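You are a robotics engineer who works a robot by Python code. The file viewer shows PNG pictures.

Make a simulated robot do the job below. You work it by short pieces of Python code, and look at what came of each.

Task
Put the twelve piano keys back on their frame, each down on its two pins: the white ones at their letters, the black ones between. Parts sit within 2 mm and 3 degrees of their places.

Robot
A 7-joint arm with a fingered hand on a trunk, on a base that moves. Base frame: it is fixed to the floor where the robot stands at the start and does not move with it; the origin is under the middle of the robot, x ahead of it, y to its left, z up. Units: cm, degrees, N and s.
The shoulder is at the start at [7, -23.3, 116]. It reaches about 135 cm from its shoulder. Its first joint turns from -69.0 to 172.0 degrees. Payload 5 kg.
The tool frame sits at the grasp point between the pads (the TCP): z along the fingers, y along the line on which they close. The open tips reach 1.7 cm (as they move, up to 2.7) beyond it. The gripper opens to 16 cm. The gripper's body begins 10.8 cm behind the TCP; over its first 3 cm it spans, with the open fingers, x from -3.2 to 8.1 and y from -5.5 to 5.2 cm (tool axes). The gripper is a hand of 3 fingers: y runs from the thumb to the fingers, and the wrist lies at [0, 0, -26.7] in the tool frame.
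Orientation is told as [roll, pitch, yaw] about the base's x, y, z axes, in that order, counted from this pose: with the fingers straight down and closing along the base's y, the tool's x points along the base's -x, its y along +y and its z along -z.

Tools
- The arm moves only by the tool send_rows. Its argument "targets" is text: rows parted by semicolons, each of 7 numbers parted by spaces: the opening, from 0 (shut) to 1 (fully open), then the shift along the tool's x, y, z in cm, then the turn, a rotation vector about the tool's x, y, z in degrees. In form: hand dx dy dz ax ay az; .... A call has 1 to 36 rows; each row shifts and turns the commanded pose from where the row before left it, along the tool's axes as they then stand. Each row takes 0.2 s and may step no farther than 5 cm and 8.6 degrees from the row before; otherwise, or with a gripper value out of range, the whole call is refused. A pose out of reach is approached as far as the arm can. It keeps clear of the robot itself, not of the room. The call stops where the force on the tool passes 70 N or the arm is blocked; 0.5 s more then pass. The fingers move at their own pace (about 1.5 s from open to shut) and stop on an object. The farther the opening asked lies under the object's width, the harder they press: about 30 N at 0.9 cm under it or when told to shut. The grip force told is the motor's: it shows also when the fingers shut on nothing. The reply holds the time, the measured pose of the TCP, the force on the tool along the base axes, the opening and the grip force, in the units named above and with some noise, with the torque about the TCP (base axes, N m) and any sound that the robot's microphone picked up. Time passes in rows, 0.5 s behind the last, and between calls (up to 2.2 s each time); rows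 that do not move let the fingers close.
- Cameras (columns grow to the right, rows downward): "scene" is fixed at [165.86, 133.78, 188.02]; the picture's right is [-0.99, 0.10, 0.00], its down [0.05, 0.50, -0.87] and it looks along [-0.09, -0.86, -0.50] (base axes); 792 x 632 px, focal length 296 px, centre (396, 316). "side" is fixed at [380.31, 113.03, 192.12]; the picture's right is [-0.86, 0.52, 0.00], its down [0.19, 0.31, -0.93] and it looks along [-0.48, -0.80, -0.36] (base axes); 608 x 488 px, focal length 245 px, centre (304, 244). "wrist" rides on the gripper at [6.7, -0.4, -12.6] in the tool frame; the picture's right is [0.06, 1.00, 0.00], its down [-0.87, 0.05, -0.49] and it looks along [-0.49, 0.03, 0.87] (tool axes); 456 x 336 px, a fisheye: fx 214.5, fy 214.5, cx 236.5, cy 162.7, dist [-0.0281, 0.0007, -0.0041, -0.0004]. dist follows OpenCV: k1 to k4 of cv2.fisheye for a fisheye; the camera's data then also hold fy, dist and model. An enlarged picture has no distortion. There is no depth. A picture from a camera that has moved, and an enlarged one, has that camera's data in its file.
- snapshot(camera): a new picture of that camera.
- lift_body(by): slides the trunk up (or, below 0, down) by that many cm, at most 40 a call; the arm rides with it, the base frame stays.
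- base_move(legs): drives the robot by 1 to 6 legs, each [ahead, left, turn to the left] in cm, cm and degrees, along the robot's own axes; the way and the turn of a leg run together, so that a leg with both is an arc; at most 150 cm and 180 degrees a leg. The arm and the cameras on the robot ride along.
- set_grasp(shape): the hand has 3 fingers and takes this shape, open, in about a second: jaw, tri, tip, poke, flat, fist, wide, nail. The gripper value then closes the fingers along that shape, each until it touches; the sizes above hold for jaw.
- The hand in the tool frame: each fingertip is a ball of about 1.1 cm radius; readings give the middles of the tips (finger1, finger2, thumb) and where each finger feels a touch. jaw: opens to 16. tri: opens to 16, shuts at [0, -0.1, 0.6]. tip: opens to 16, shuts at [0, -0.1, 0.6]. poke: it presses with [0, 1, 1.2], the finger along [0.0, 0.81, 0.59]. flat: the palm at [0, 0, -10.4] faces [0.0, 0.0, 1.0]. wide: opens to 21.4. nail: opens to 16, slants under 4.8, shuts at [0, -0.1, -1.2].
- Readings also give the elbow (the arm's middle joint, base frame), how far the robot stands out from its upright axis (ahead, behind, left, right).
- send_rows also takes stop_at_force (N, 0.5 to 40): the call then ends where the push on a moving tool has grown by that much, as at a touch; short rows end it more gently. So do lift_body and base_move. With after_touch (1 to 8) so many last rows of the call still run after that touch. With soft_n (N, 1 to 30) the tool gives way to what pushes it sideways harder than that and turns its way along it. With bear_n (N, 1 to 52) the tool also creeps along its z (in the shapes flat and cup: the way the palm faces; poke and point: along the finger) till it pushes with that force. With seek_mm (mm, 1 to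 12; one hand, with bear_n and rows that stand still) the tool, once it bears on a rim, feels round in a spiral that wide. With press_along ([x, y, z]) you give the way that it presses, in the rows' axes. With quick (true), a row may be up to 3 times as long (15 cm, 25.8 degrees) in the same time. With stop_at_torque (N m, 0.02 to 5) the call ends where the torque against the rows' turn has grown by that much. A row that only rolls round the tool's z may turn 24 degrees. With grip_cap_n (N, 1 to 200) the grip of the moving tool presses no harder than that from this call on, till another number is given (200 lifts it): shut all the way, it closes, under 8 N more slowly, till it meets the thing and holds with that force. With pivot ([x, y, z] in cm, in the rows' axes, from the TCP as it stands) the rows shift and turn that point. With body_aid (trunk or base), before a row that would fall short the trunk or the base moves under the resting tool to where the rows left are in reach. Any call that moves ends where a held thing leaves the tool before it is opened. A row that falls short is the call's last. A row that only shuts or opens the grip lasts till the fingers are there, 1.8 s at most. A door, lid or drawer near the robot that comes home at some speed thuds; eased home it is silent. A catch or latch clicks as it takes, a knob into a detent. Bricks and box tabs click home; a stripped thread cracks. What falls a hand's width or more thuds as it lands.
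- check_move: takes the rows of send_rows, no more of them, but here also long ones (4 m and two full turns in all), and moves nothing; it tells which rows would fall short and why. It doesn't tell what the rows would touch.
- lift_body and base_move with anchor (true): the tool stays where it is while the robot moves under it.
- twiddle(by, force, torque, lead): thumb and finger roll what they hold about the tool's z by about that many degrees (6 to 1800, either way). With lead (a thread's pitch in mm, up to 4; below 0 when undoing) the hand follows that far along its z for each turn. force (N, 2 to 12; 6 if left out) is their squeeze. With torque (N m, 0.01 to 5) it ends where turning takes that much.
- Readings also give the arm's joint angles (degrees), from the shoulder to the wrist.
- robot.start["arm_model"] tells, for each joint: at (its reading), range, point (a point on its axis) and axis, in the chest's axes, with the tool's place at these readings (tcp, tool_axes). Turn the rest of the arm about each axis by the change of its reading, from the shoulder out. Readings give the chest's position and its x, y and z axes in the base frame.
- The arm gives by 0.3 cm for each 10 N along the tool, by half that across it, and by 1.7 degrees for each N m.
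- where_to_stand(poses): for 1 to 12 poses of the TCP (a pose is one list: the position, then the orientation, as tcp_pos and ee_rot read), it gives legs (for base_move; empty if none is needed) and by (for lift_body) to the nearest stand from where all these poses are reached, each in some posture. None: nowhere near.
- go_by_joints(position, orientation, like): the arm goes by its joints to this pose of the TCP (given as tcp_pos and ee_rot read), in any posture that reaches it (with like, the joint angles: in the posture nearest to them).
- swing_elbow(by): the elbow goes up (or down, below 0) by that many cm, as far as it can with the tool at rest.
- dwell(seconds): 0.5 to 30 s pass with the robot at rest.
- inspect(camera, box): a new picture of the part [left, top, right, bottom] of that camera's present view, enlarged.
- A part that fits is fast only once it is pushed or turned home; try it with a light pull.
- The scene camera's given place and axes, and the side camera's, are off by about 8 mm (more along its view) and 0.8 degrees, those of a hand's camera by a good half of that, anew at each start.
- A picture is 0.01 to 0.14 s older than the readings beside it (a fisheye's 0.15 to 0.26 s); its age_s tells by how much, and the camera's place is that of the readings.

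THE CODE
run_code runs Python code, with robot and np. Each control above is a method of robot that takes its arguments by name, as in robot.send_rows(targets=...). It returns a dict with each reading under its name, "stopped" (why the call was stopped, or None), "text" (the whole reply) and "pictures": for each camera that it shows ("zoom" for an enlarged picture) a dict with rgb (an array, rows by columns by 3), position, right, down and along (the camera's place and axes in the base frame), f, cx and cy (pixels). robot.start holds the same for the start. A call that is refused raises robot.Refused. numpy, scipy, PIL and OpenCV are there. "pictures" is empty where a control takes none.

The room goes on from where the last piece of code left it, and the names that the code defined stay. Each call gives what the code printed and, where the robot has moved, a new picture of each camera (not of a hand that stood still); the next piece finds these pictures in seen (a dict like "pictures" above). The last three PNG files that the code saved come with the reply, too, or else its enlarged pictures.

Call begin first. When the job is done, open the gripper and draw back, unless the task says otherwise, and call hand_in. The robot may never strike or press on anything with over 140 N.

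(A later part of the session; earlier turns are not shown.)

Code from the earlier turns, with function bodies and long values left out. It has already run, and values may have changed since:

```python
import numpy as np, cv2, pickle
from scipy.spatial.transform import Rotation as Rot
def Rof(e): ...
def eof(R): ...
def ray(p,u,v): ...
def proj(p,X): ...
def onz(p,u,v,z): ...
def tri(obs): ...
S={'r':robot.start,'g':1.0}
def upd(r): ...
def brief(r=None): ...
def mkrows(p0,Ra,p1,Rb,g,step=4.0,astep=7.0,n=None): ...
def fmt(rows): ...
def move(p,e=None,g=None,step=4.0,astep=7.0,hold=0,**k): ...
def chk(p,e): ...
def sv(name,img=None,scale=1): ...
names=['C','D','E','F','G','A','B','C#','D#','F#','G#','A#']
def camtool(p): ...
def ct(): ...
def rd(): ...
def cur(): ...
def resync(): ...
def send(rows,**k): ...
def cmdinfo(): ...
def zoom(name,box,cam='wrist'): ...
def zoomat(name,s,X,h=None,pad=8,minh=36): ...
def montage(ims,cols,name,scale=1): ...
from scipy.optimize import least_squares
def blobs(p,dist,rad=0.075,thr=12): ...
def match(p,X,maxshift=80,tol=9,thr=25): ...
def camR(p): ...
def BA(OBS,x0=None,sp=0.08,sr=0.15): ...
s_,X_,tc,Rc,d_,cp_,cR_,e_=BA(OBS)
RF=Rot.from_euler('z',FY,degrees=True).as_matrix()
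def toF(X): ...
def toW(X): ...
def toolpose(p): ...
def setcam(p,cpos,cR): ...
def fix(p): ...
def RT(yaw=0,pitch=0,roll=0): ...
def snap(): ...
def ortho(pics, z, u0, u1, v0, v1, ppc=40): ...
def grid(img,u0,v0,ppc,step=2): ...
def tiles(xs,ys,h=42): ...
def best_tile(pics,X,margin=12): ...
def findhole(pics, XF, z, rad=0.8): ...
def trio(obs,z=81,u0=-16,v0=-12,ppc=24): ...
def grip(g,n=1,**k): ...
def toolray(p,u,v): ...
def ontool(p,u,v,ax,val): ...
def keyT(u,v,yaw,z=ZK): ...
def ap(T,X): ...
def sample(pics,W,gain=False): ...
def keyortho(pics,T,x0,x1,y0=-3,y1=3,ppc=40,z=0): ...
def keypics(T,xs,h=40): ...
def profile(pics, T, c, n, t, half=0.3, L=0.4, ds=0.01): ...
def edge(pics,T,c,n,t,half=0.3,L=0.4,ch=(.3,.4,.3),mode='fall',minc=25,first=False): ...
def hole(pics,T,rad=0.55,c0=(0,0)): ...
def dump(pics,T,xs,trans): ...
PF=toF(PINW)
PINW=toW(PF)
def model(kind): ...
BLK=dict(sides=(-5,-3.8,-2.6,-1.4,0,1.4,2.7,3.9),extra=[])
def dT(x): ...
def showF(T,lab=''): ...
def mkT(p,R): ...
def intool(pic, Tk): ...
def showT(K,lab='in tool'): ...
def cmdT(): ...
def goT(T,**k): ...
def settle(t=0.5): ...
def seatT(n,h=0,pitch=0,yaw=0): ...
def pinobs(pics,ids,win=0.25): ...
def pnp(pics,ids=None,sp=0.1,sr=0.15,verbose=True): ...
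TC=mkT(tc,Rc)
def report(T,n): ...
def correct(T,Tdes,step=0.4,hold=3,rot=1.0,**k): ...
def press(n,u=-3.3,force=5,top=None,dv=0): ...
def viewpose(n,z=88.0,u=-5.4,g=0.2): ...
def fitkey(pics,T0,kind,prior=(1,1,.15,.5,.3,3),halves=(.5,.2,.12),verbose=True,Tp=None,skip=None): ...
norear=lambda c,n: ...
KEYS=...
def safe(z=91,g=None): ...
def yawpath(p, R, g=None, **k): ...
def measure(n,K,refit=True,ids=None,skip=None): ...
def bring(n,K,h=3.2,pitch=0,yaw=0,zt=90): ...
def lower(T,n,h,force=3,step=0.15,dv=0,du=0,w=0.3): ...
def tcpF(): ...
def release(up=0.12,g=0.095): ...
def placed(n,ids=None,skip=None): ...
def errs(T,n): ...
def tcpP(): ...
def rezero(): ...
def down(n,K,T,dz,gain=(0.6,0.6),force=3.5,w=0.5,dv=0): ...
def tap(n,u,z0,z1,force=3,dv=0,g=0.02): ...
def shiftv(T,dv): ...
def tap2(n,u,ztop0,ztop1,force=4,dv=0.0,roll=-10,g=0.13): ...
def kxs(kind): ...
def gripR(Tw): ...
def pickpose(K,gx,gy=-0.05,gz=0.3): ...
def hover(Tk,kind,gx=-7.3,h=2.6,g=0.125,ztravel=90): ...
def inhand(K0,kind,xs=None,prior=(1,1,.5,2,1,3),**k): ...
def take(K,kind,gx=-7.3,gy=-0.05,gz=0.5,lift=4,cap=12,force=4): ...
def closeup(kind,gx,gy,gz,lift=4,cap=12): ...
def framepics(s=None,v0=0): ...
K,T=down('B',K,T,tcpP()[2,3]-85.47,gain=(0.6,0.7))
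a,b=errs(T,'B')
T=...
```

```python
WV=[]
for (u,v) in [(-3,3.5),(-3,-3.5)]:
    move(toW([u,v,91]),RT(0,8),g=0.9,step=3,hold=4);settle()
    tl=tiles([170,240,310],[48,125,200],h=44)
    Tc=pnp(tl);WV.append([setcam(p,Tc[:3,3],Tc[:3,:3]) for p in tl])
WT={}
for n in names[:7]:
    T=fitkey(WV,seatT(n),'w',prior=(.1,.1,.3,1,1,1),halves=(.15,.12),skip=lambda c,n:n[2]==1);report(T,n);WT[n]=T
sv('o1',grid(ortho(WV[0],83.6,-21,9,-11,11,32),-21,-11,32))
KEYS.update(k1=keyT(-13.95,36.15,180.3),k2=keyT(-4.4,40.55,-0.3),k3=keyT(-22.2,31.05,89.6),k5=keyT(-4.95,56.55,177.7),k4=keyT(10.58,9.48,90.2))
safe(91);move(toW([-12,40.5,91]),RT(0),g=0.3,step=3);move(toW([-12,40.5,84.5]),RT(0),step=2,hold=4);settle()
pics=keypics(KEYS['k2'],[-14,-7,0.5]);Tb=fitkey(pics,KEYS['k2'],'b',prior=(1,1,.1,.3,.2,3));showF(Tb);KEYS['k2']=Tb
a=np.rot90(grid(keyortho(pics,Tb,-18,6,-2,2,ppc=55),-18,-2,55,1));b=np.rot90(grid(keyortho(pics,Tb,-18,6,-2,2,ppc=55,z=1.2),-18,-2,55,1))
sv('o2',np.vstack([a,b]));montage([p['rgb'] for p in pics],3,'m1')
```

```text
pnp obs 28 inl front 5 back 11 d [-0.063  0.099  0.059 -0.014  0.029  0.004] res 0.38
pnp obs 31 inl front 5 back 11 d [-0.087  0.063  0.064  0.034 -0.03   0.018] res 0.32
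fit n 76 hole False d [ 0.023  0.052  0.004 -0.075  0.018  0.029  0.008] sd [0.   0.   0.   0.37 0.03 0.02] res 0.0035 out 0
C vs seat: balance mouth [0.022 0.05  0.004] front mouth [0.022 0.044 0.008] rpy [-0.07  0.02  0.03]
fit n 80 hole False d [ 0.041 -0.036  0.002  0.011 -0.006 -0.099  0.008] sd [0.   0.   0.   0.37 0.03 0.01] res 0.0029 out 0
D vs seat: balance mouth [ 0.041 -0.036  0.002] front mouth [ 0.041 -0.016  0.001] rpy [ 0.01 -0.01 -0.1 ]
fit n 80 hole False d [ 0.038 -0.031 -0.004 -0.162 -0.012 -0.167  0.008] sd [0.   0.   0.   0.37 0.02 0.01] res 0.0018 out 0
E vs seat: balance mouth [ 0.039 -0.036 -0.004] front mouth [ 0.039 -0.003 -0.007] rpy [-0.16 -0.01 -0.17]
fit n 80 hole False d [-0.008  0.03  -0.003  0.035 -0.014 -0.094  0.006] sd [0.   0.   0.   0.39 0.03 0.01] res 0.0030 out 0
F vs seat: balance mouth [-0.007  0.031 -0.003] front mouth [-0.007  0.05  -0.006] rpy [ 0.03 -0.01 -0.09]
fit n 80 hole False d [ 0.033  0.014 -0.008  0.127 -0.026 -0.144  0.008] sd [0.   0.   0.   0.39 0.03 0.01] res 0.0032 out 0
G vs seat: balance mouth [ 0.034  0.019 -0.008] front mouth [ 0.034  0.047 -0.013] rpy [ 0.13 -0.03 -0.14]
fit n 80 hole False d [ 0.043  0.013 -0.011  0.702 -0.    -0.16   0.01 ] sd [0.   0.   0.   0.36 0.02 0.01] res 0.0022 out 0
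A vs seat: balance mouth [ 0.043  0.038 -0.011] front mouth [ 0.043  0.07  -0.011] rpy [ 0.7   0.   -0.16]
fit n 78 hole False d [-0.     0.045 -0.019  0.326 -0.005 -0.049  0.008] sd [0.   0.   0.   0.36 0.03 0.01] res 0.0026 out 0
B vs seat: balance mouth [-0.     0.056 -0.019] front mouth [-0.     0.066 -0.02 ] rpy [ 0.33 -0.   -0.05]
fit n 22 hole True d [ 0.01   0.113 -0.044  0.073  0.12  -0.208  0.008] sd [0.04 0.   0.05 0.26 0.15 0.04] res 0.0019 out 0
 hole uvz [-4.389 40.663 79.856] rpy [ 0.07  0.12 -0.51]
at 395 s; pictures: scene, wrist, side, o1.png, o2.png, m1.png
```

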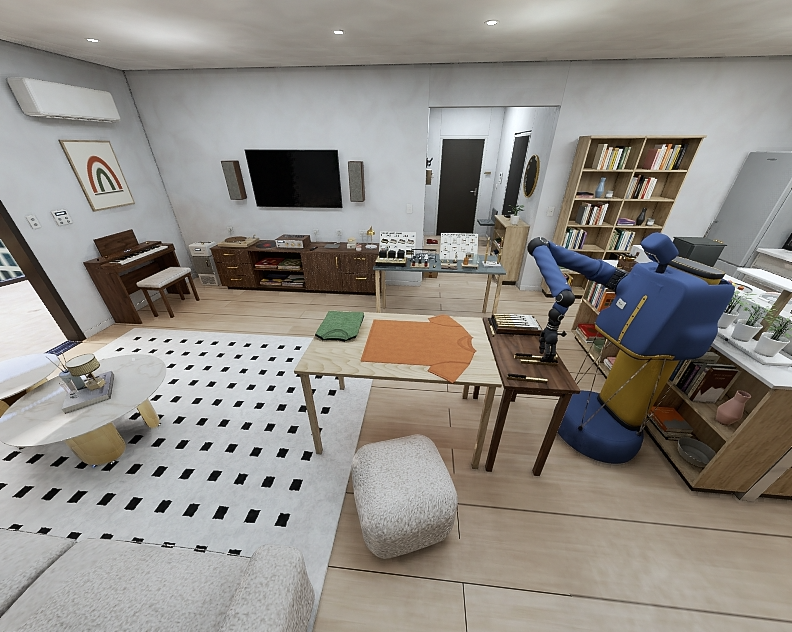

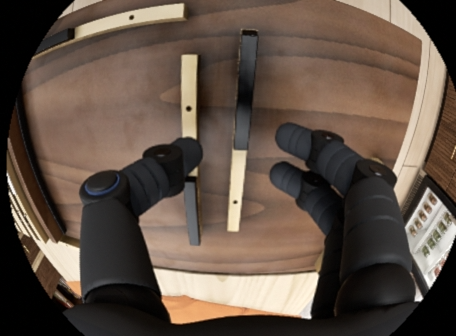

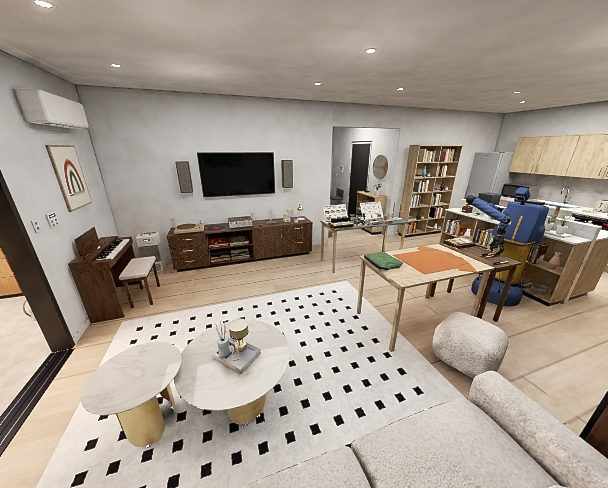

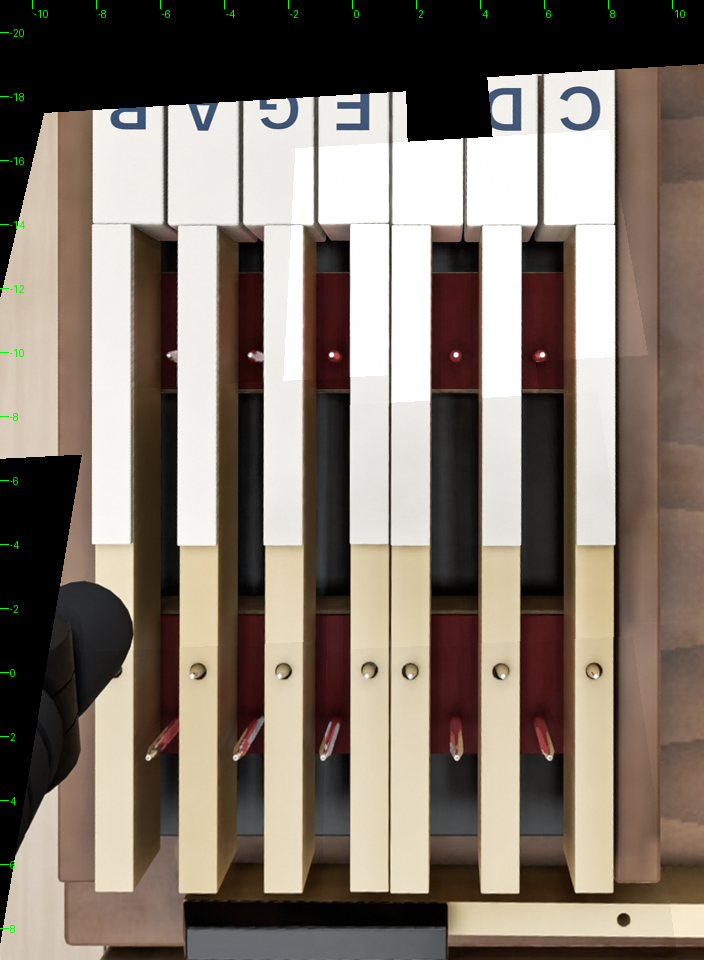

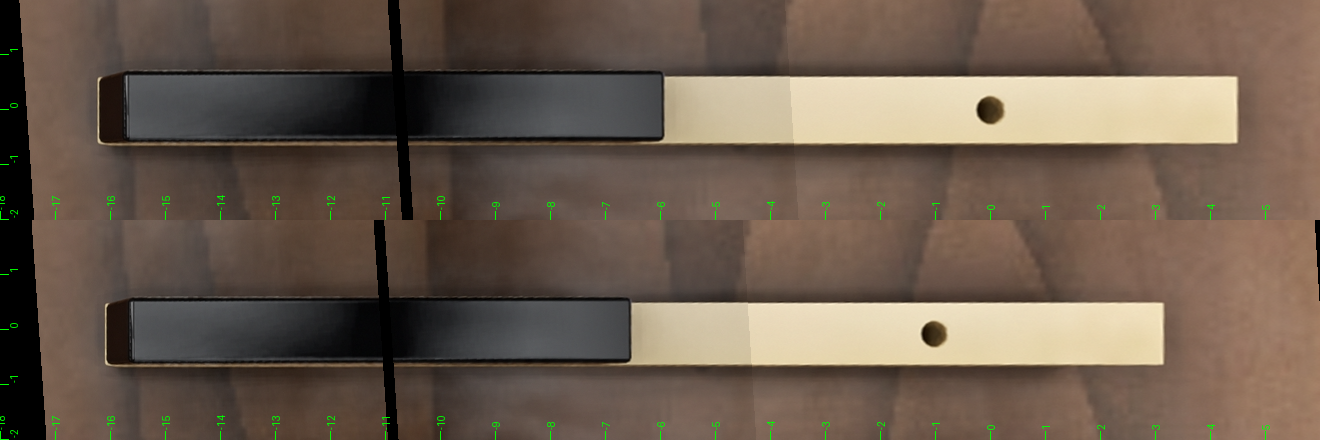

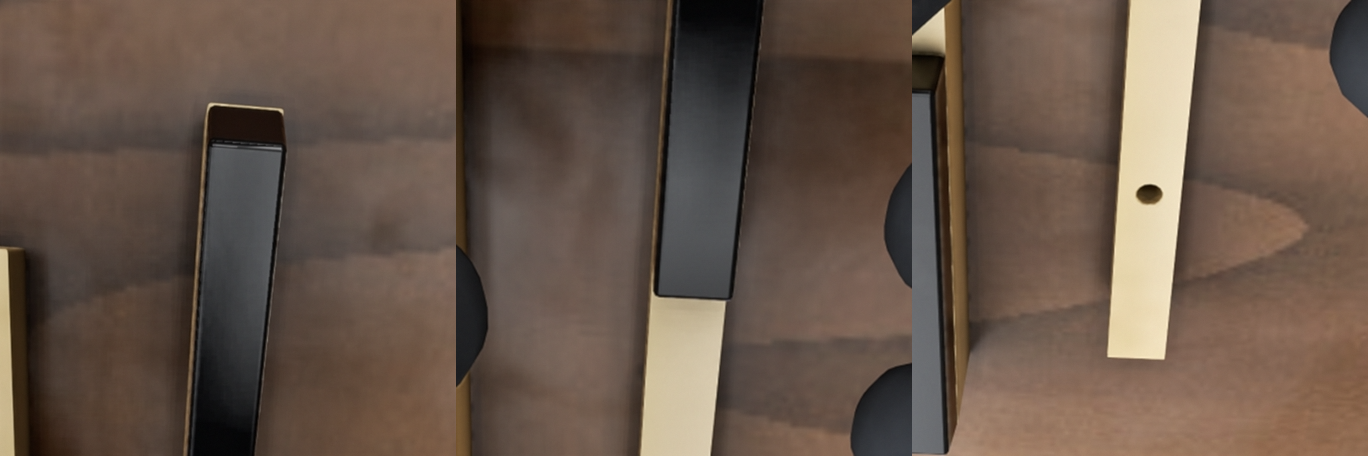

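```python
for x in (-15,-13.5,-12,-9.5,-8):
    a=edge(pics,Tb,[x,.575,1.2],[0,1,0],[1,0,0],mode='rise',half=.2,minc=10);b=edge(pics,Tb,[x,-.59,0],[0,-1,0],[1,0,0],mode='rise',half=.2,minc=10)
    print(x,a and round(.575+a[0],3),b and round(-.59-b[0],3))
for y in(-.3,0,.3):
    a=edge(pics,Tb,[-16.15,y,0],[-1,0,0],[0,1,0],mode='rise',half=.2,L=.2);b=edge(pics,Tb,[-6.55,y,1.2],[1,0,0],[0,1,0],mode='rise',half=.2,L=.2)
    print(y,a and round(-16.15-a[0],3),b and round(-6.55+b[0],3))
z=zoom('w1',[225,15,270,60]);sv('w1',scale=1.5)
```

```text
-15 0.58 -0.587
-13.5 0.579 -0.585
-12 0.58 -0.575
-9.5 0.584 -0.579
-8 0.589 -0.578
-0.3 -16.192 -6.522
0 -16.192 -6.524
0.3 -16.192 -6.524
at 395 s; pictures: w1.png
```

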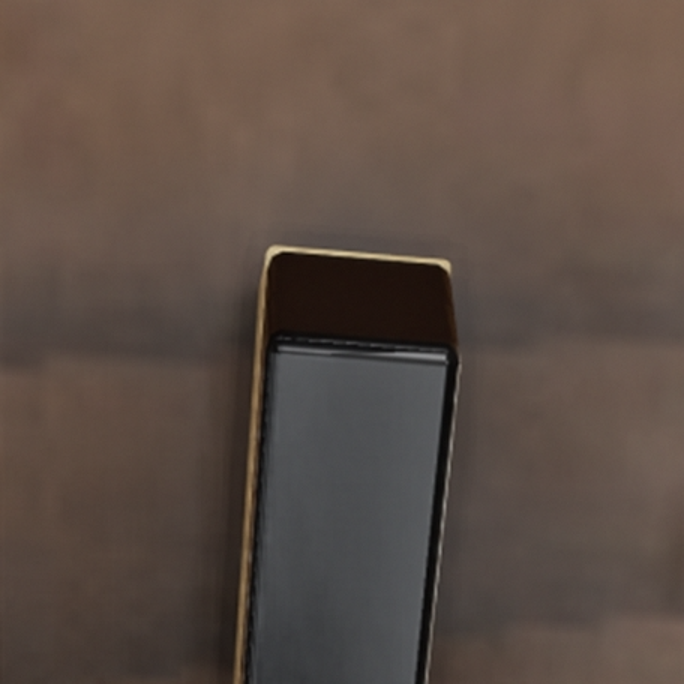

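```python
ex=[]
for x in(-15,-13.5,-12.3):
    ex.append(([x,.573,1.2],[0,1,0],[1,0,0],dict(mode='rise',minc=10,L=.5),0.012));ex.append(([x,-.575,0],[0,-1,0],[1,0,0],dict(mode='rise',minc=10,L=.5),0.012))
for y in(-.35,-.12,.12,.35):
    ex.append(([-16.192,y,0],[-1,0,0],[0,1,0],dict(mode='rise',L=.2),0.012));ex.append(([-6.523,y,1.2],[1,0,0],[0,1,0],dict(mode='rise',L=.2),0.01))
BLK['extra']=ex;BLK['sides']=(-4.4,-3.3,-2.2,-1.1,0,1.4,2.7,3.9)
def kxs(kind):
    if S['flip']: return [0.3,-4.5,-12.5] if kind=='w' else [1,-3.5,-10]
    return [-12.5,-6.5,2.5] if kind=='w' else [-14.3,-8,0]
PLACEDB=[]
def hitbox(o,X,T,lo,hi):
    Ti=np.linalg.inv(T);a=ap(Ti,o);d=ap(Ti,X)-a;d=np.where(abs(d)<1e-9,1e-9,d)
    t0=(np.array(lo)-a)/d;t1=(np.array(hi)-a)/d;tn=np.minimum(t0,t1).max();tf=np.maximum(t0,t1).min()
    return tn<tf and tn<1 and tf>0
def occl(Tc,X,K):
    o=Tc[:3,3];Tt=Tc@np.linalg.inv(TC)
    if K is not None and (hitbox(o,X,Tt@K,[-16.5,-.85,-2.1],[4.8,.85,.1]) or hitbox(o,X,Tt@K,[-16.5,-.85,0],[-6.2,.85,1.3])): return True
    for n in PLACEDB:
        if hitbox(o,X,seatT(n),[-16.3,-.7,.3],[-6.3,.7,1.3]): return True
    Xt=ap(np.linalg.inv(Tt),X);P_=tc+(Xt-tc)*np.linspace(0.2,1,30)[:,None];w=max(0,(S['r']['width']-.8)/2)
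    for ch,rad in [([(x,1.45+w,.7),(x,3.3+w,-1.3),(x,5+w,-4.3),(x,4.5,-10)],1.55) for x in(1.5,-1.5)]+[([(0,-1.55-w,.6),(0,-2.9-w,-1.7),(0,-4.9-w,-5.2),(0,-3,-10)],1.9)]:
        ch=np.array(ch)
        for a,b in zip(ch[:-1],ch[1:]):
            t=np.clip((P_-a)@(b-a)/((b-a)@(b-a)),0,1)
            if np.linalg.norm(P_-a-t[:,None]*(b-a),axis=1).min()<rad: return True
    return False
def pnp2(pics,K=None,ids=None):
    Tc=pnp(pics,ids);ob,e=S['pn'];ob=ob[e<2.0];X=PINW[ob[:,0].astype(int)]
    T0=mkT(pics[0]['position'],camR(pics[0]));pp=[setcam(p,Tc[:3,3],Tc[:3,:3]) for p in pics];E=[]
    for n in names[:7]:
        if abs(PF[names.index(n),1]-toF(Tc[:3,3])[1])>7.5: continue
        for c,nn,t,kw,sg in model('w'):
            if c[0]==7 or occl(Tc,ap(WT[n],c),K): continue
            if nn[1]!=0 and c[2]==0: continue
            r=edge(pp,WT[n],c,nn,t,half=.12,**kw)
            if r: 
                d=Tc[:3,:3].T@(r[1]-r[2]);E.append(np.r_[ap(WT[n],c),WT[n][:3,:3]@np.array(nn,float),d/d[2],0.008*abs(nn[1])])
    E=np.array(E).reshape(-1,10)
    def rs(x):
        R=Rot.from_rotvec(x[3:],degrees=True).as_matrix()@T0[:3,:3];c=T0[:3,3]+x[:3];Y=(X-c)@R
        d=E[:,6:9]@R.T;Q=c+d*((E[:,2]-c[2])/d[:,2])[:,None]
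        return Y[:,:2]/Y[:,2:]-ob[:,1:3],((Q-E[:,:3])*E[:,3:6]).sum(1)-E[:,9]
    def f(x):
        a,b=rs(x);a=a/0.0005;a=a/(1+(a**2).sum(1,keepdims=True)/2)**0.45;b=b/0.02;b=b/(1+b**2/2)**0.45
        return np.r_[a.ravel(),b,x[:3]/.1,x[3:]/.15]
    x0=np.r_[Tc[:3,3]-T0[:3,3],Rot.from_matrix(Tc[:3,:3]@T0[:3,:3].T).as_rotvec(degrees=True)]
    x=least_squares(f,x0).x;a,b=rs(x);print('  +edges',len(E),'d',x.round(3),'res',np.median(abs(b)).round(3) if len(b) else None)
    return mkT(T0[:3,3]+x[:3],Rot.from_rotvec(x[3:],degrees=True).as_matrix()@T0[:3,:3])
def framepics2(n):
    s=fix(snap());v0=PF[names.index(n),1];out=[]
    for u,z,dvs in((-11.3,83.6,(-3.2,3.2)),(1.0,83.9,(-4,4)),(-6,83.6,(-3.5,3.5))):
        for dv in dvs:
            if abs(v0+dv)>10.5: continue
            uv=proj(s,toW([u,v0+dv,z]));h=44
            uv[1]=np.clip(uv[1],h,336-h);uv[0]=np.clip(uv[0],h,456-h)
            out.append(fix(zoom(None,[uv[0]-h,uv[1]-h,uv[0]+h,uv[1]+h])))
    return out
def measure(n,K,refit=True,ids=None,skip=None):
    K=inhand(K,'b',prior=(.1,.1,.1,1,.7,.5),halves=(.15,.1),skip=skip)
    fp=framepics2(n);Tc=pnp2(fp,K,ids);S['fp']=[setcam(p,Tc[:3,3],Tc[:3,:3]) for p in fp]
    T=Tc@np.linalg.inv(TC)@K;report(T,n);S['Tc']=Tc;return K,T
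K,T=hover(KEYS['k2'],'b',gx=-8.9,h=3.8,ztravel=85)
K=take(K,'b',gx=-8.9,gz=1.5,force=3)
montage([p['rgb'] for p in S['pics']],3,'m1')
```

```text
fit n 36 hole True d [ 0.027  0.01  -0.067 -0.019  0.031 -0.044  0.009] sd [0.01 0.   0.01 0.22 0.04 0.02] res 0.0020 out 0
 hole uvz [-4.363 40.673 79.789] rpy [ 0.05  0.15 -0.55]
in tool [-8.905  0.045  3.952] rpy [-0.14  0.09  0.26]
t 401.0 p [64.19, 8.3, 81.32] e [0.2, 0.1, -12.9] F [0.0, -0.2, -0.4] M [-0.01, 0.01, 0.01] w 1.95 gf 0.1 stop None
t 402.9 p [64.2, 8.31, 81.31] e [0.2, 0.1, -12.9] F [-0.5, 0.6, 0.2] M [0.02, 0.03, 0.02] w 0.57 gf 11.9 stop None
[[1.49, 1.48, 0.63], [-1.57, 1.5, 0.73], [0.01, -1.49, 0.48]] [[1.52, 0.75, 0.62], [-1.55, 0.75, 0.6], [0.01, -0.64, 0.57]]
fit n 36 hole True d [-0.05   0.039  0.06  -2.329 -0.073  0.164  0.008] sd [0.01 0.   0.01 0.3  0.03 0.03] res 0.0010 out 1
in tool [-8.85  -0.011  1.44 ] rpy [-2.33 -0.07  0.17]
t 405.1 p [64.02, 8.38, 85.26] e [0.2, 0.1, -12.9] F [0.4, -1.0, 0.1] M [-0.01, 0.03, -0.03] w 0.6 gf 12.2 stop None
[[1.54, 0.65, 0.61], [-1.52, 0.74, 0.67], [-0.03, -0.6, 0.46]]
fit n 36 hole True d [-0.002  0.002 -0.001  0.524  0.     0.032  0.006] sd [0.01 0.   0.01 0.3  0.04 0.03] res 0.0017 out 1
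in tool [-8.847 -0.009  1.441] rpy [-1.8  -0.07  0.2 ]
at 405 s; pictures: scene, wrist, side, m1.png
```

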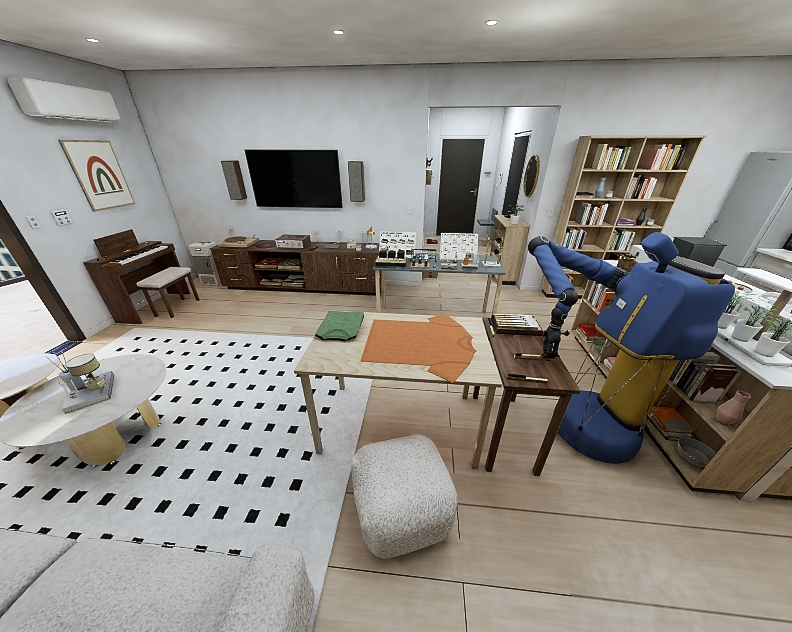

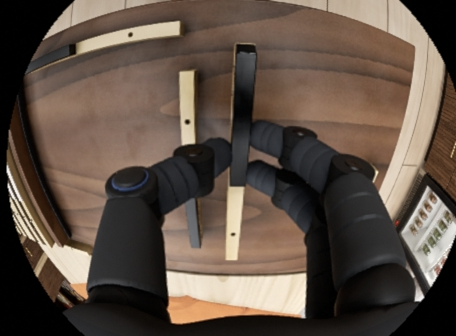

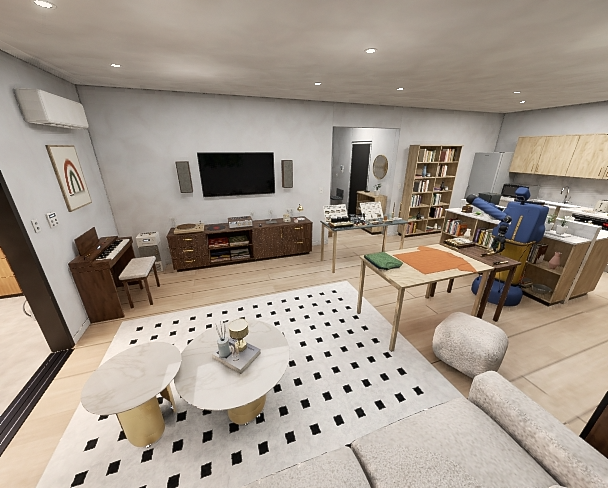

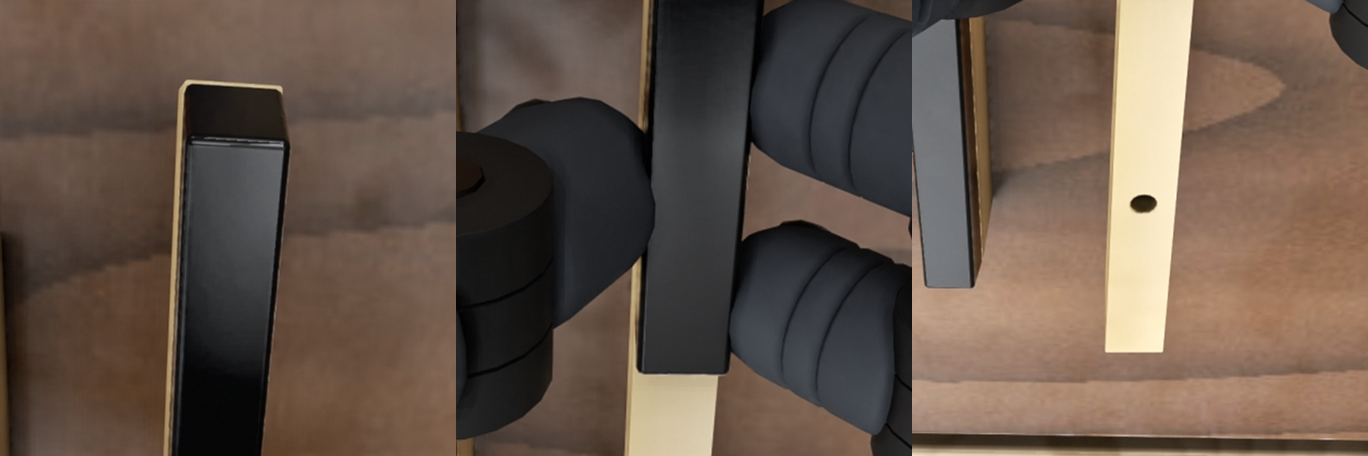

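```python
NB={'C#':'CD','D#':'DE','F#':'FG','G#':'GA','A#':'AB'}
def slotoff(n):
    o=[]
    for u in(-13.7,7):
        o.append(np.mean([toF(ap(WT[k],[u,0,0]))[1] for k in NB[n]])-PF[names.index(n),1])
    return np.array(o)
def aim(n,h,pitch=0.3): return shiftv(seatT(n,h,pitch=pitch),0.6*slotoff(n).mean())
def bringb(n,K,h=3.2,zt=92):
    safe(zt);Td=aim(n,h)@np.linalg.inv(K)
    yawpath(np.r_[Td[:2,3],zt],Td[:3,:3])
    goT(Td,step=1.2,hold=3);settle();brief()
    K,T=measure(n,K);rezero()
    correct(T,aim(n,2.75));settle();K,T=measure(n,K);return K,T
print({n:slotoff(n).round(3) for n in NB})
K,T=bringb('C#',K)
montage([p['rgb'] for p in S['pics']],3,'m1')
```

```text
{'C#': array([0.016, 0.003]), 'D#': array([-0.001, -0.049]), 'F#': array([0.05 , 0.007]), 'G#': array([ 0.05 , -0.005]), 'A#': array([0.054, 0.016])}
t 411.4 p [63.61, -27.14, 88.07] e [1.7, 0.4, -12.8] F [0.4, -0.1, -0.2] M [0.02, 0.02, -0.01] w 0.58 gf 12.0 stop None
fit n 25 hole True d [ 0.012 -0.014  0.002 -0.114  0.013 -0.108  0.003] sd [0.01 0.   0.01 0.42 0.06 0.03] res 0.0013 out 0
in tool [-8.859 -0.023  1.439] rpy [-1.92 -0.06  0.09]
pnp obs 6 inl front 2 back 3 d [-0.033  0.027  0.003  0.052  0.037  0.023] res 0.13
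  +edges 51 d [-0.024  0.03  -0.003  0.036  0.049  0.019] res 0.004
C# vs seat: balance mouth [-0.    -0.168  3.133] front mouth [ 0.001 -0.029  3.224] rpy [-0.15  0.42 -0.64]
  F [-0.04, 0.05, -0.17] M [0.0, -0.01, -0.01] w 0.58 None
fit n 24 hole True d [ 0.001  0.002  0.001 -0.014 -0.001  0.011  0.003] sd [0.01 0.   0.01 0.42 0.06 0.03] res 0.0017 out 0
in tool [-8.86  -0.021  1.438] rpy [-1.93 -0.06  0.1 ]
pnp obs 5 inl front 2 back 2 d [-0.057  0.063  0.063  0.036  0.01   0.058] res 0.23
  +edges 47 d [-0.045  0.066  0.056  0.009  0.026  0.061] res 0.003
C# vs seat: balance mouth [0.01  0.052 2.797] front mouth [ 0.01  -0.037  2.817] rpy [-0.09  0.09  0.41]
at 413 s; pictures: scene, wrist, side, m1.png
```

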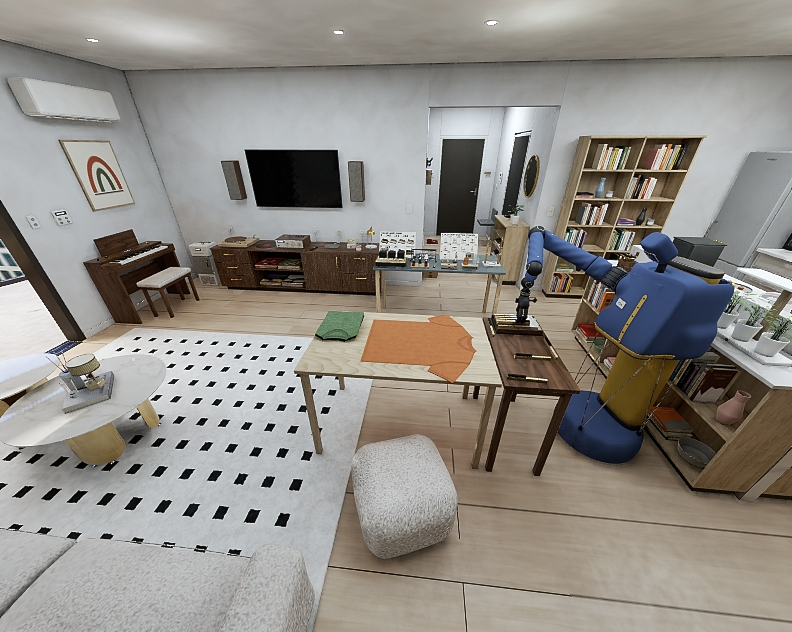

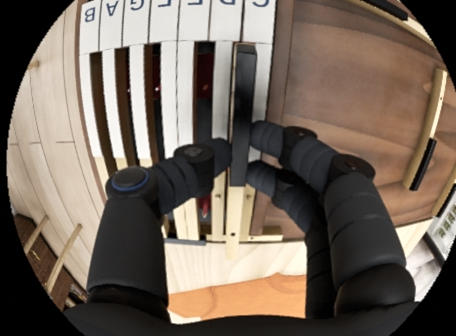

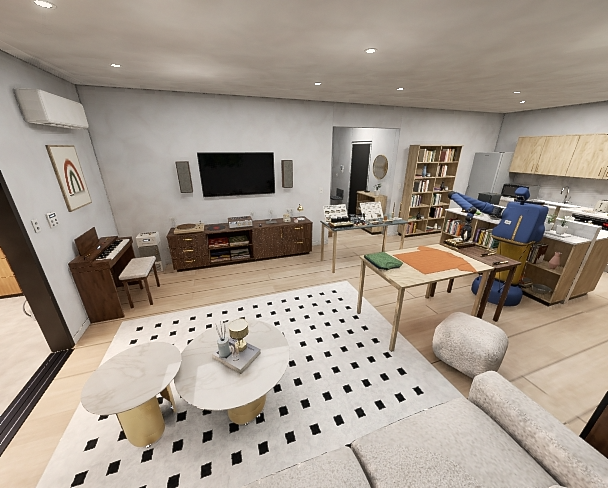

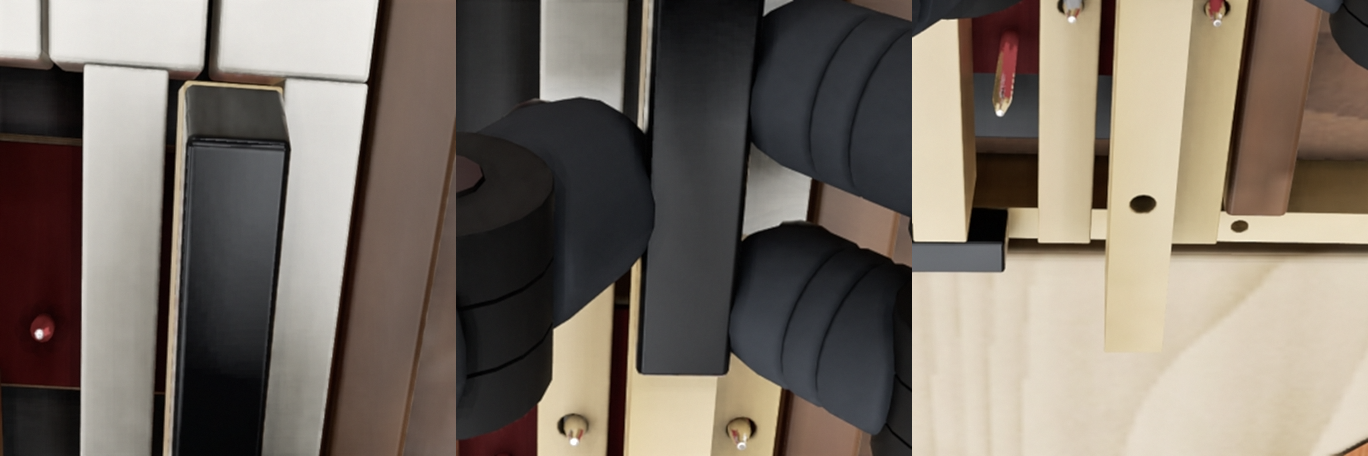

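```python
K,T=down('C#',K,T,0.95,w=0.4)
a,b=errs(T,'C#')
if a[2]<2.0 and abs(b[1])<0.13:
    K,T=down('C#',K,T,tcpP()[2,3]-85.72,w=0.7)
montage([p['rgb'] for p in S['pics']],3,'m1')
```

```text
down: None F [-0.29, -0.3, -0.49]
fit n 28 hole True d [-0.    -0.036  0.008  0.068 -0.054 -0.216  0.003] sd [0.01 0.   0.01 0.43 0.06 0.03] res 0.0027 out 0
in tool [-8.86  -0.057  1.429] rpy [-1.86 -0.12 -0.11]
pnp obs 9 inl front 2 back 4 d [-0.104  0.101  0.094  0.053 -0.031  0.015] res 0.16
  +edges 51 d [-0.09   0.11   0.091  0.02  -0.003 -0.001] res 0.004
C# vs seat: balance mouth [-0.118  0.066  1.938] front mouth [-0.118  0.028  1.947] rpy [0.04 0.04 0.18]
  tcp z 86.84
  down: stopped in row 10: F [-0.05, 0.09, 1.74]
fit n 30 hole True d [ 0.001 -0.054  0.     0.211 -0.058 -0.297  0.006] sd [0.01 0.   0.01 0.43 0.06 0.03] res 0.0029 out 0
in tool [-8.861 -0.111  1.426] rpy [-1.65 -0.19 -0.41]
pnp obs 7 inl front 2 back 4 d [ 0.01   0.115  0.006  0.07   0.031 -0.034] res 0.23
  +edges 47 d [ 0.016  0.12   0.008  0.049  0.05  -0.041] res 0.004
C# vs seat: balance mouth [-0.037  0.064  0.942] front mouth [-0.037  0.095  0.943] rpy [ 0.17  0.01 -0.14]
  tcp z 85.85
at 419 s; pictures: scene, wrist, side, m1.png
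```

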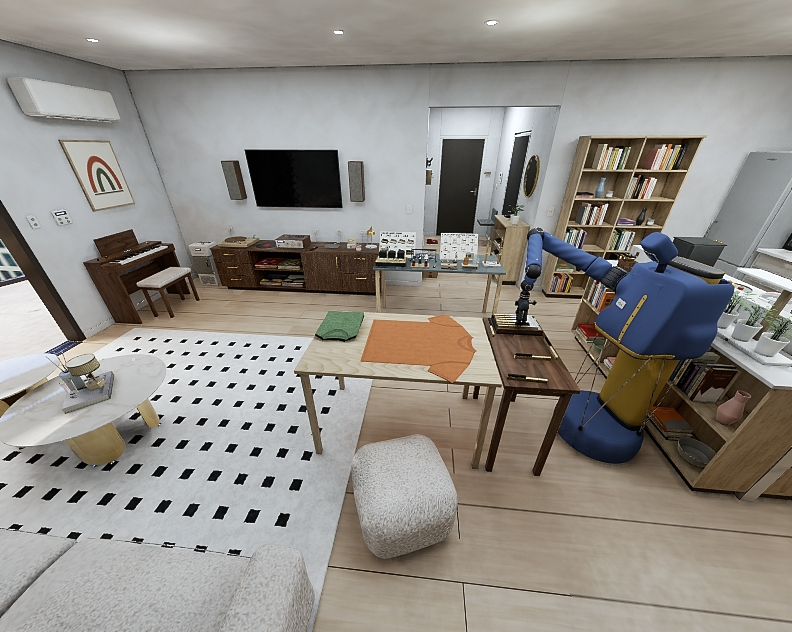

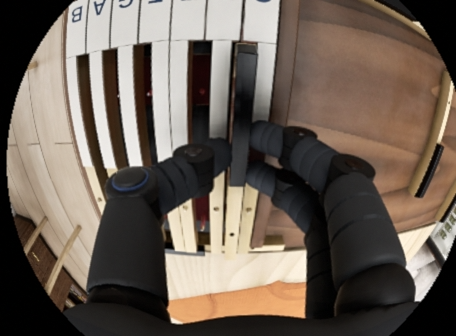

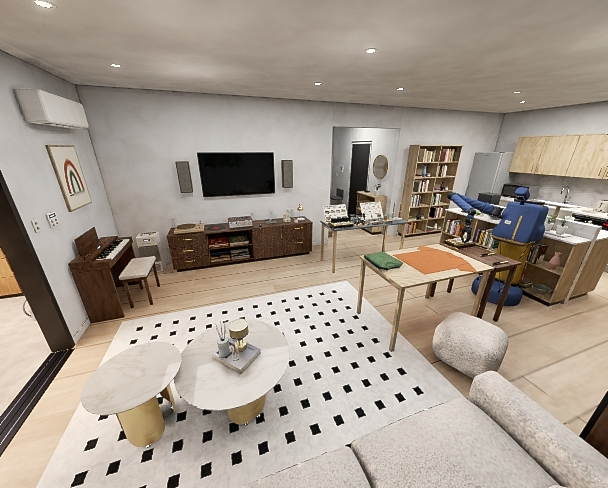

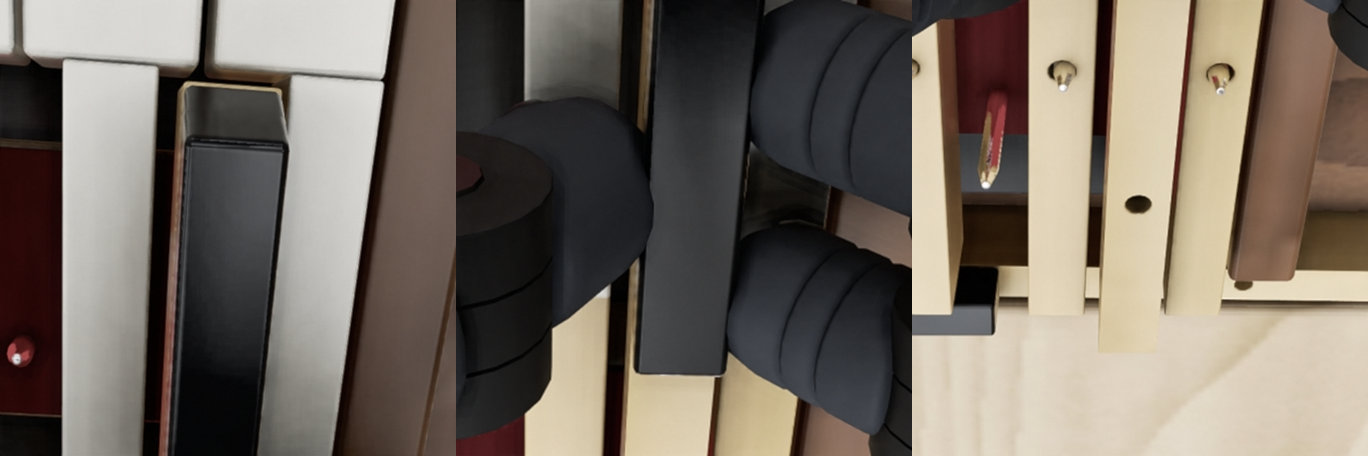

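```python
def placedb(n):
    move(toW([-6.4,PF[names.index(n),1],89.5]),RT(0),g=0.3,step=2,hold=4);settle()
    fp=framepics2(n);Tc=pnp2(fp);S['Tc']=Tc
    pics=[setcam(p,Tc[:3,3],Tc[:3,:3]) for p in keypics(seatT(n),[-14.3,-8,0])];S['pics']=pics
    T=fitkey(pics,seatT(n),'b',prior=(.1,.2,.5,1,3,1),halves=(.25,.15,.1),skip=lambda c,n:n[2]==1);report(T,n);return T
move(S['cp']+RF@[0.02,-0.05,0.08],hold=2)
release(up=0,g=0.09);PLACEDB.append('C#');T=placedb('C#')
montage([p['rgb'] for p in S['pics']],3,'m1')
```

```text
t 421.2 p [63.58, -27.09, 85.76] e [1.9, 0.2, -11.8] F [0.7, 0.1, 0.6] M [0.02, -0.04, 0.0] w 1.43 gf 0.1 stop None
pnp obs 10 inl front 2 back 5 d [-0.057  0.064 -0.012  0.065  0.073  0.06 ] res 0.14
  +edges 72 d [-0.052  0.059 -0.011  0.07   0.083  0.067] res 0.005
fit n 30 hole False d [-0.111  0.036  0.217  0.059 -0.932  0.258  0.007] sd [0.01 0.   0.01 0.37 0.05 0.03] res 0.0012 out 0
C# vs seat: balance mouth [-0.078  0.038  0.217] front mouth [-0.077 -0.018  0.014] rpy [ 0.06 -0.93  0.26]
at 424 s; pictures: scene, wrist, side, m1.png
```

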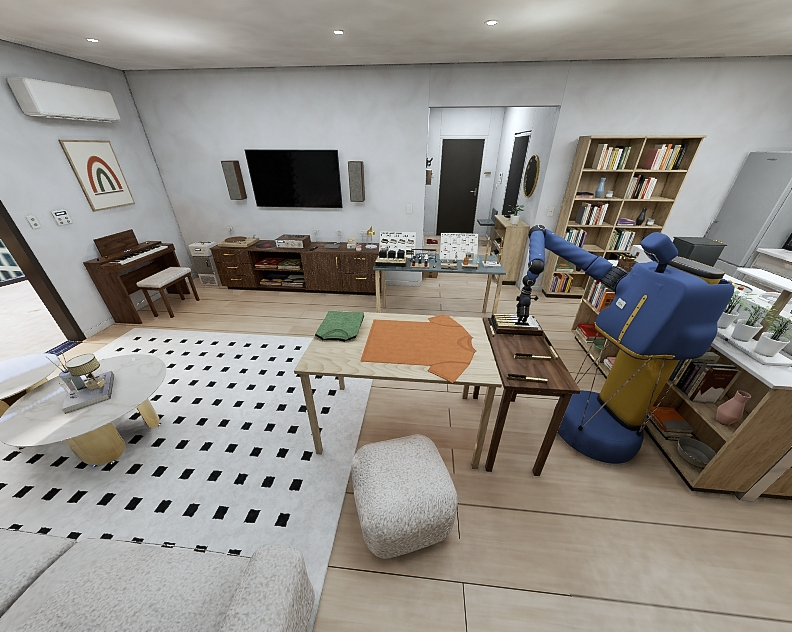

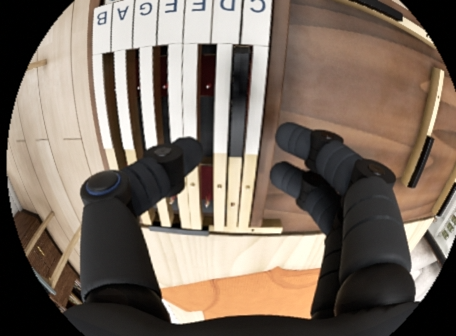

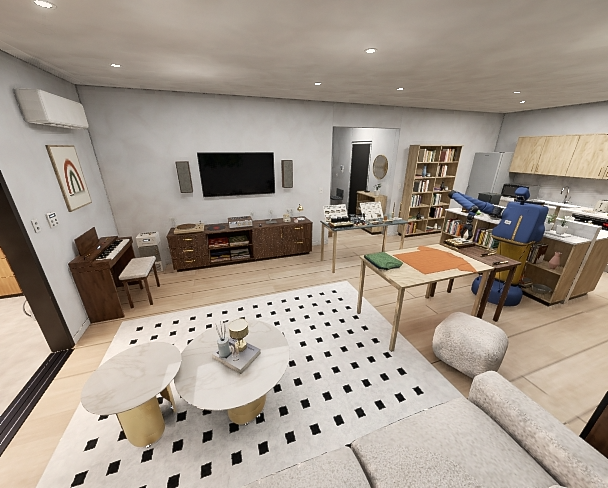

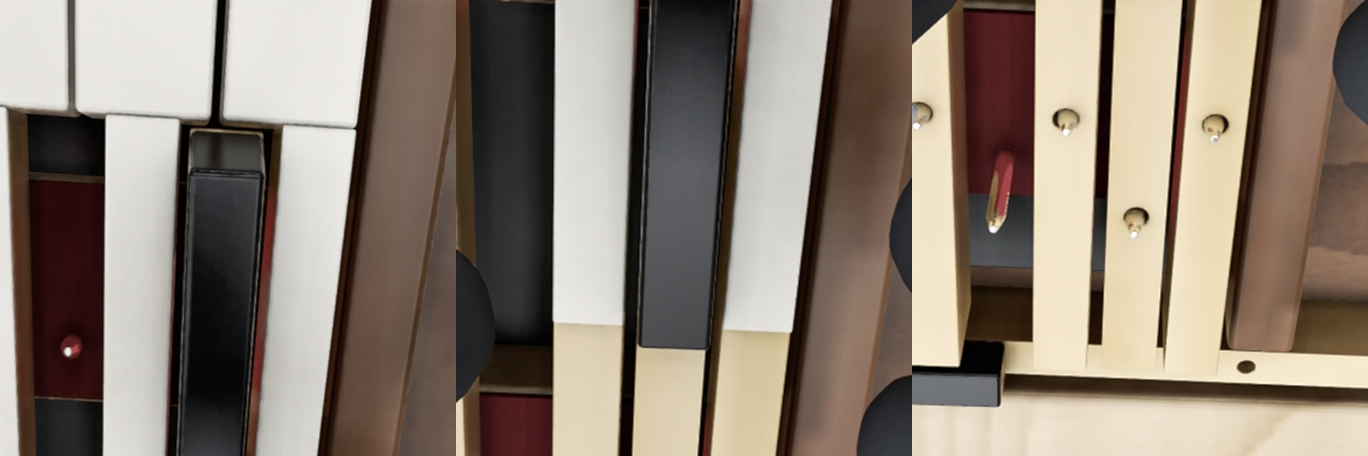

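```python
def correct2(T,Tdes,yawgain=0.5,step=0.4):
    # like correct, but only part of the yaw error (the wrist overshoots on reversal)
    D=Rot.from_matrix(T[:3,:3]@Tdes[:3,:3].T).as_rotvec();Tg=Tdes.copy()
    piv=ap(Tdes,[-8.9,0,0]);Rz=Rot.from_rotvec([0,0,D[2]*(1-yawgain)]).as_matrix()
    Tg=mkT(piv,Rz)@mkT(-piv,np.eye(3))@Tdes
    return correct(T,Tg,step=step)
def bringb(n,K,h=3.2,zt=92):
    safe(zt);Td=aim(n,h)@np.linalg.inv(K)
    yawpath(np.r_[Td[:2,3],zt],Td[:3,:3])
    goT(Td,step=1.2,hold=3);settle();brief()
    K,T=measure(n,K);rezero()
    correct2(T,aim(n,2.8));settle();K,T=measure(n,K);return K,T
K,T=hover(KEYS['k1'],'b',gx=-8.9,h=3.8,ztravel=91)
K=take(K,'b',gx=-8.9,gz=1.55,force=3)
if K is not None: K,T=bringb('F#',K)
montage([p['rgb'] for p in S['pics']],3,'m1')
```

```text
fit n 36 hole True d [-0.135 -0.234 -0.03  -0.166  0.111 -0.638  0.008] sd [0.01 0.   0.01 0.22 0.04 0.02] res 0.0014 out 0
 hole uvz [-13.816  36.385  79.87 ] rpy [ -0.17   0.11 179.66]
in tool [-8.778 -0.117  3.781] rpy [-0.16  0.07 -0.24]
t 434.8 p [71.39, 2.13, 81.4] e [0.1, 0.1, 167.8] F [-0.3, -0.8, -0.3] M [-0.01, 0.0, 0.0] w 1.99 gf 0.1 stop None
t 437.0 p [71.39, 2.15, 81.4] e [0.1, 0.1, 167.8] F [-0.4, 0.3, -0.2] M [0.03, 0.01, -0.04] w 0.78 gf 12.3 stop None
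[[1.43, 1.5, 0.58], [-1.55, 1.45, 0.7], [0.07, -1.47, 0.52]] [[1.49, 0.53, 0.57], [-1.54, 0.56, 0.56], [0.04, -0.55, 0.5]]
fit n 35 hole True d [ 0.051 -0.036  0.028 -2.298  0.041 -0.031  0.008] sd [0.01 0.   0.01 0.33 0.03 0.03] res 0.0006 out 1
in tool [-8.951 -0.086  1.522] rpy [-2.3   0.04 -0.03]
t 439.2 p [71.32, 2.24, 85.33] e [0.1, 0.1, 167.8] F [-0.6, 1.4, 1.1] M [0.0, 0.01, 0.01] w 0.78 gf 12.1 stop None
[[1.57, 0.54, 0.55], [-1.53, 0.62, 0.53], [0.02, -0.6, 0.5]]
fit n 34 hole True d [ 0.    -0.103  0.031 -0.196 -0.191 -0.585  0.007] sd [0.01 0.   0.01 0.32 0.03 0.03] res 0.0011 out 1
in tool [-8.952 -0.187  1.486] rpy [-2.49 -0.18 -0.61]
t 448.6 p [61.85, -33.71, 88.03] e [2.3, 0.4, -11.7] F [0.5, -0.3, 0.1] M [0.01, 0.05, 0.02] w 0.75 gf 12.0 stop None
fit n 28 hole True d [-0.007  0.015 -0.075  0.481  0.346  0.15   0.004] sd [0.01 0.   0.01 0.46 0.06 0.03] res 0.0026 out 5
in tool [-8.945 -0.176  1.562] rpy [-2.01  0.18 -0.47]
pnp obs 12 inl front 3 back 6 d [-0.052  0.089  0.057  0.038  0.018  0.119] res 0.3
  +edges 67 d [-0.018  0.092  0.068  0.035  0.099  0.098] res 0.003
F# vs seat: balance mouth [-0.165  0.127  3.094] front mouth [-0.164  0.116  3.237] rpy [0.34 0.66 0.05]
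  F [0.06, -0.13, -0.41] M [0.04, 0.01, 0.03] w 0.75 None
fit n 28 hole True d [ 0.002  0.001  0.002  0.197 -0.025  0.001  0.005] sd [0.01 0.   0.01 0.46 0.06 0.03] res 0.0028 out 5
in tool [-8.947 -0.174  1.56 ] rpy [-1.82  0.15 -0.47]
pnp obs 12 inl front 3 back 6 d [-0.038  0.076  0.02   0.114 -0.01   0.03 ] res 0.31
  +edges 67 d [-0.018  0.077  0.024  0.109  0.034  0.02 ] res 0.003
F# vs seat: balance mouth [-0.004  0.083  2.842] front mouth [-0.004  0.071  2.886] rpy [0.65 0.2  0.06]
at 450 s; pictures: scene, wrist, side, m1.png
```

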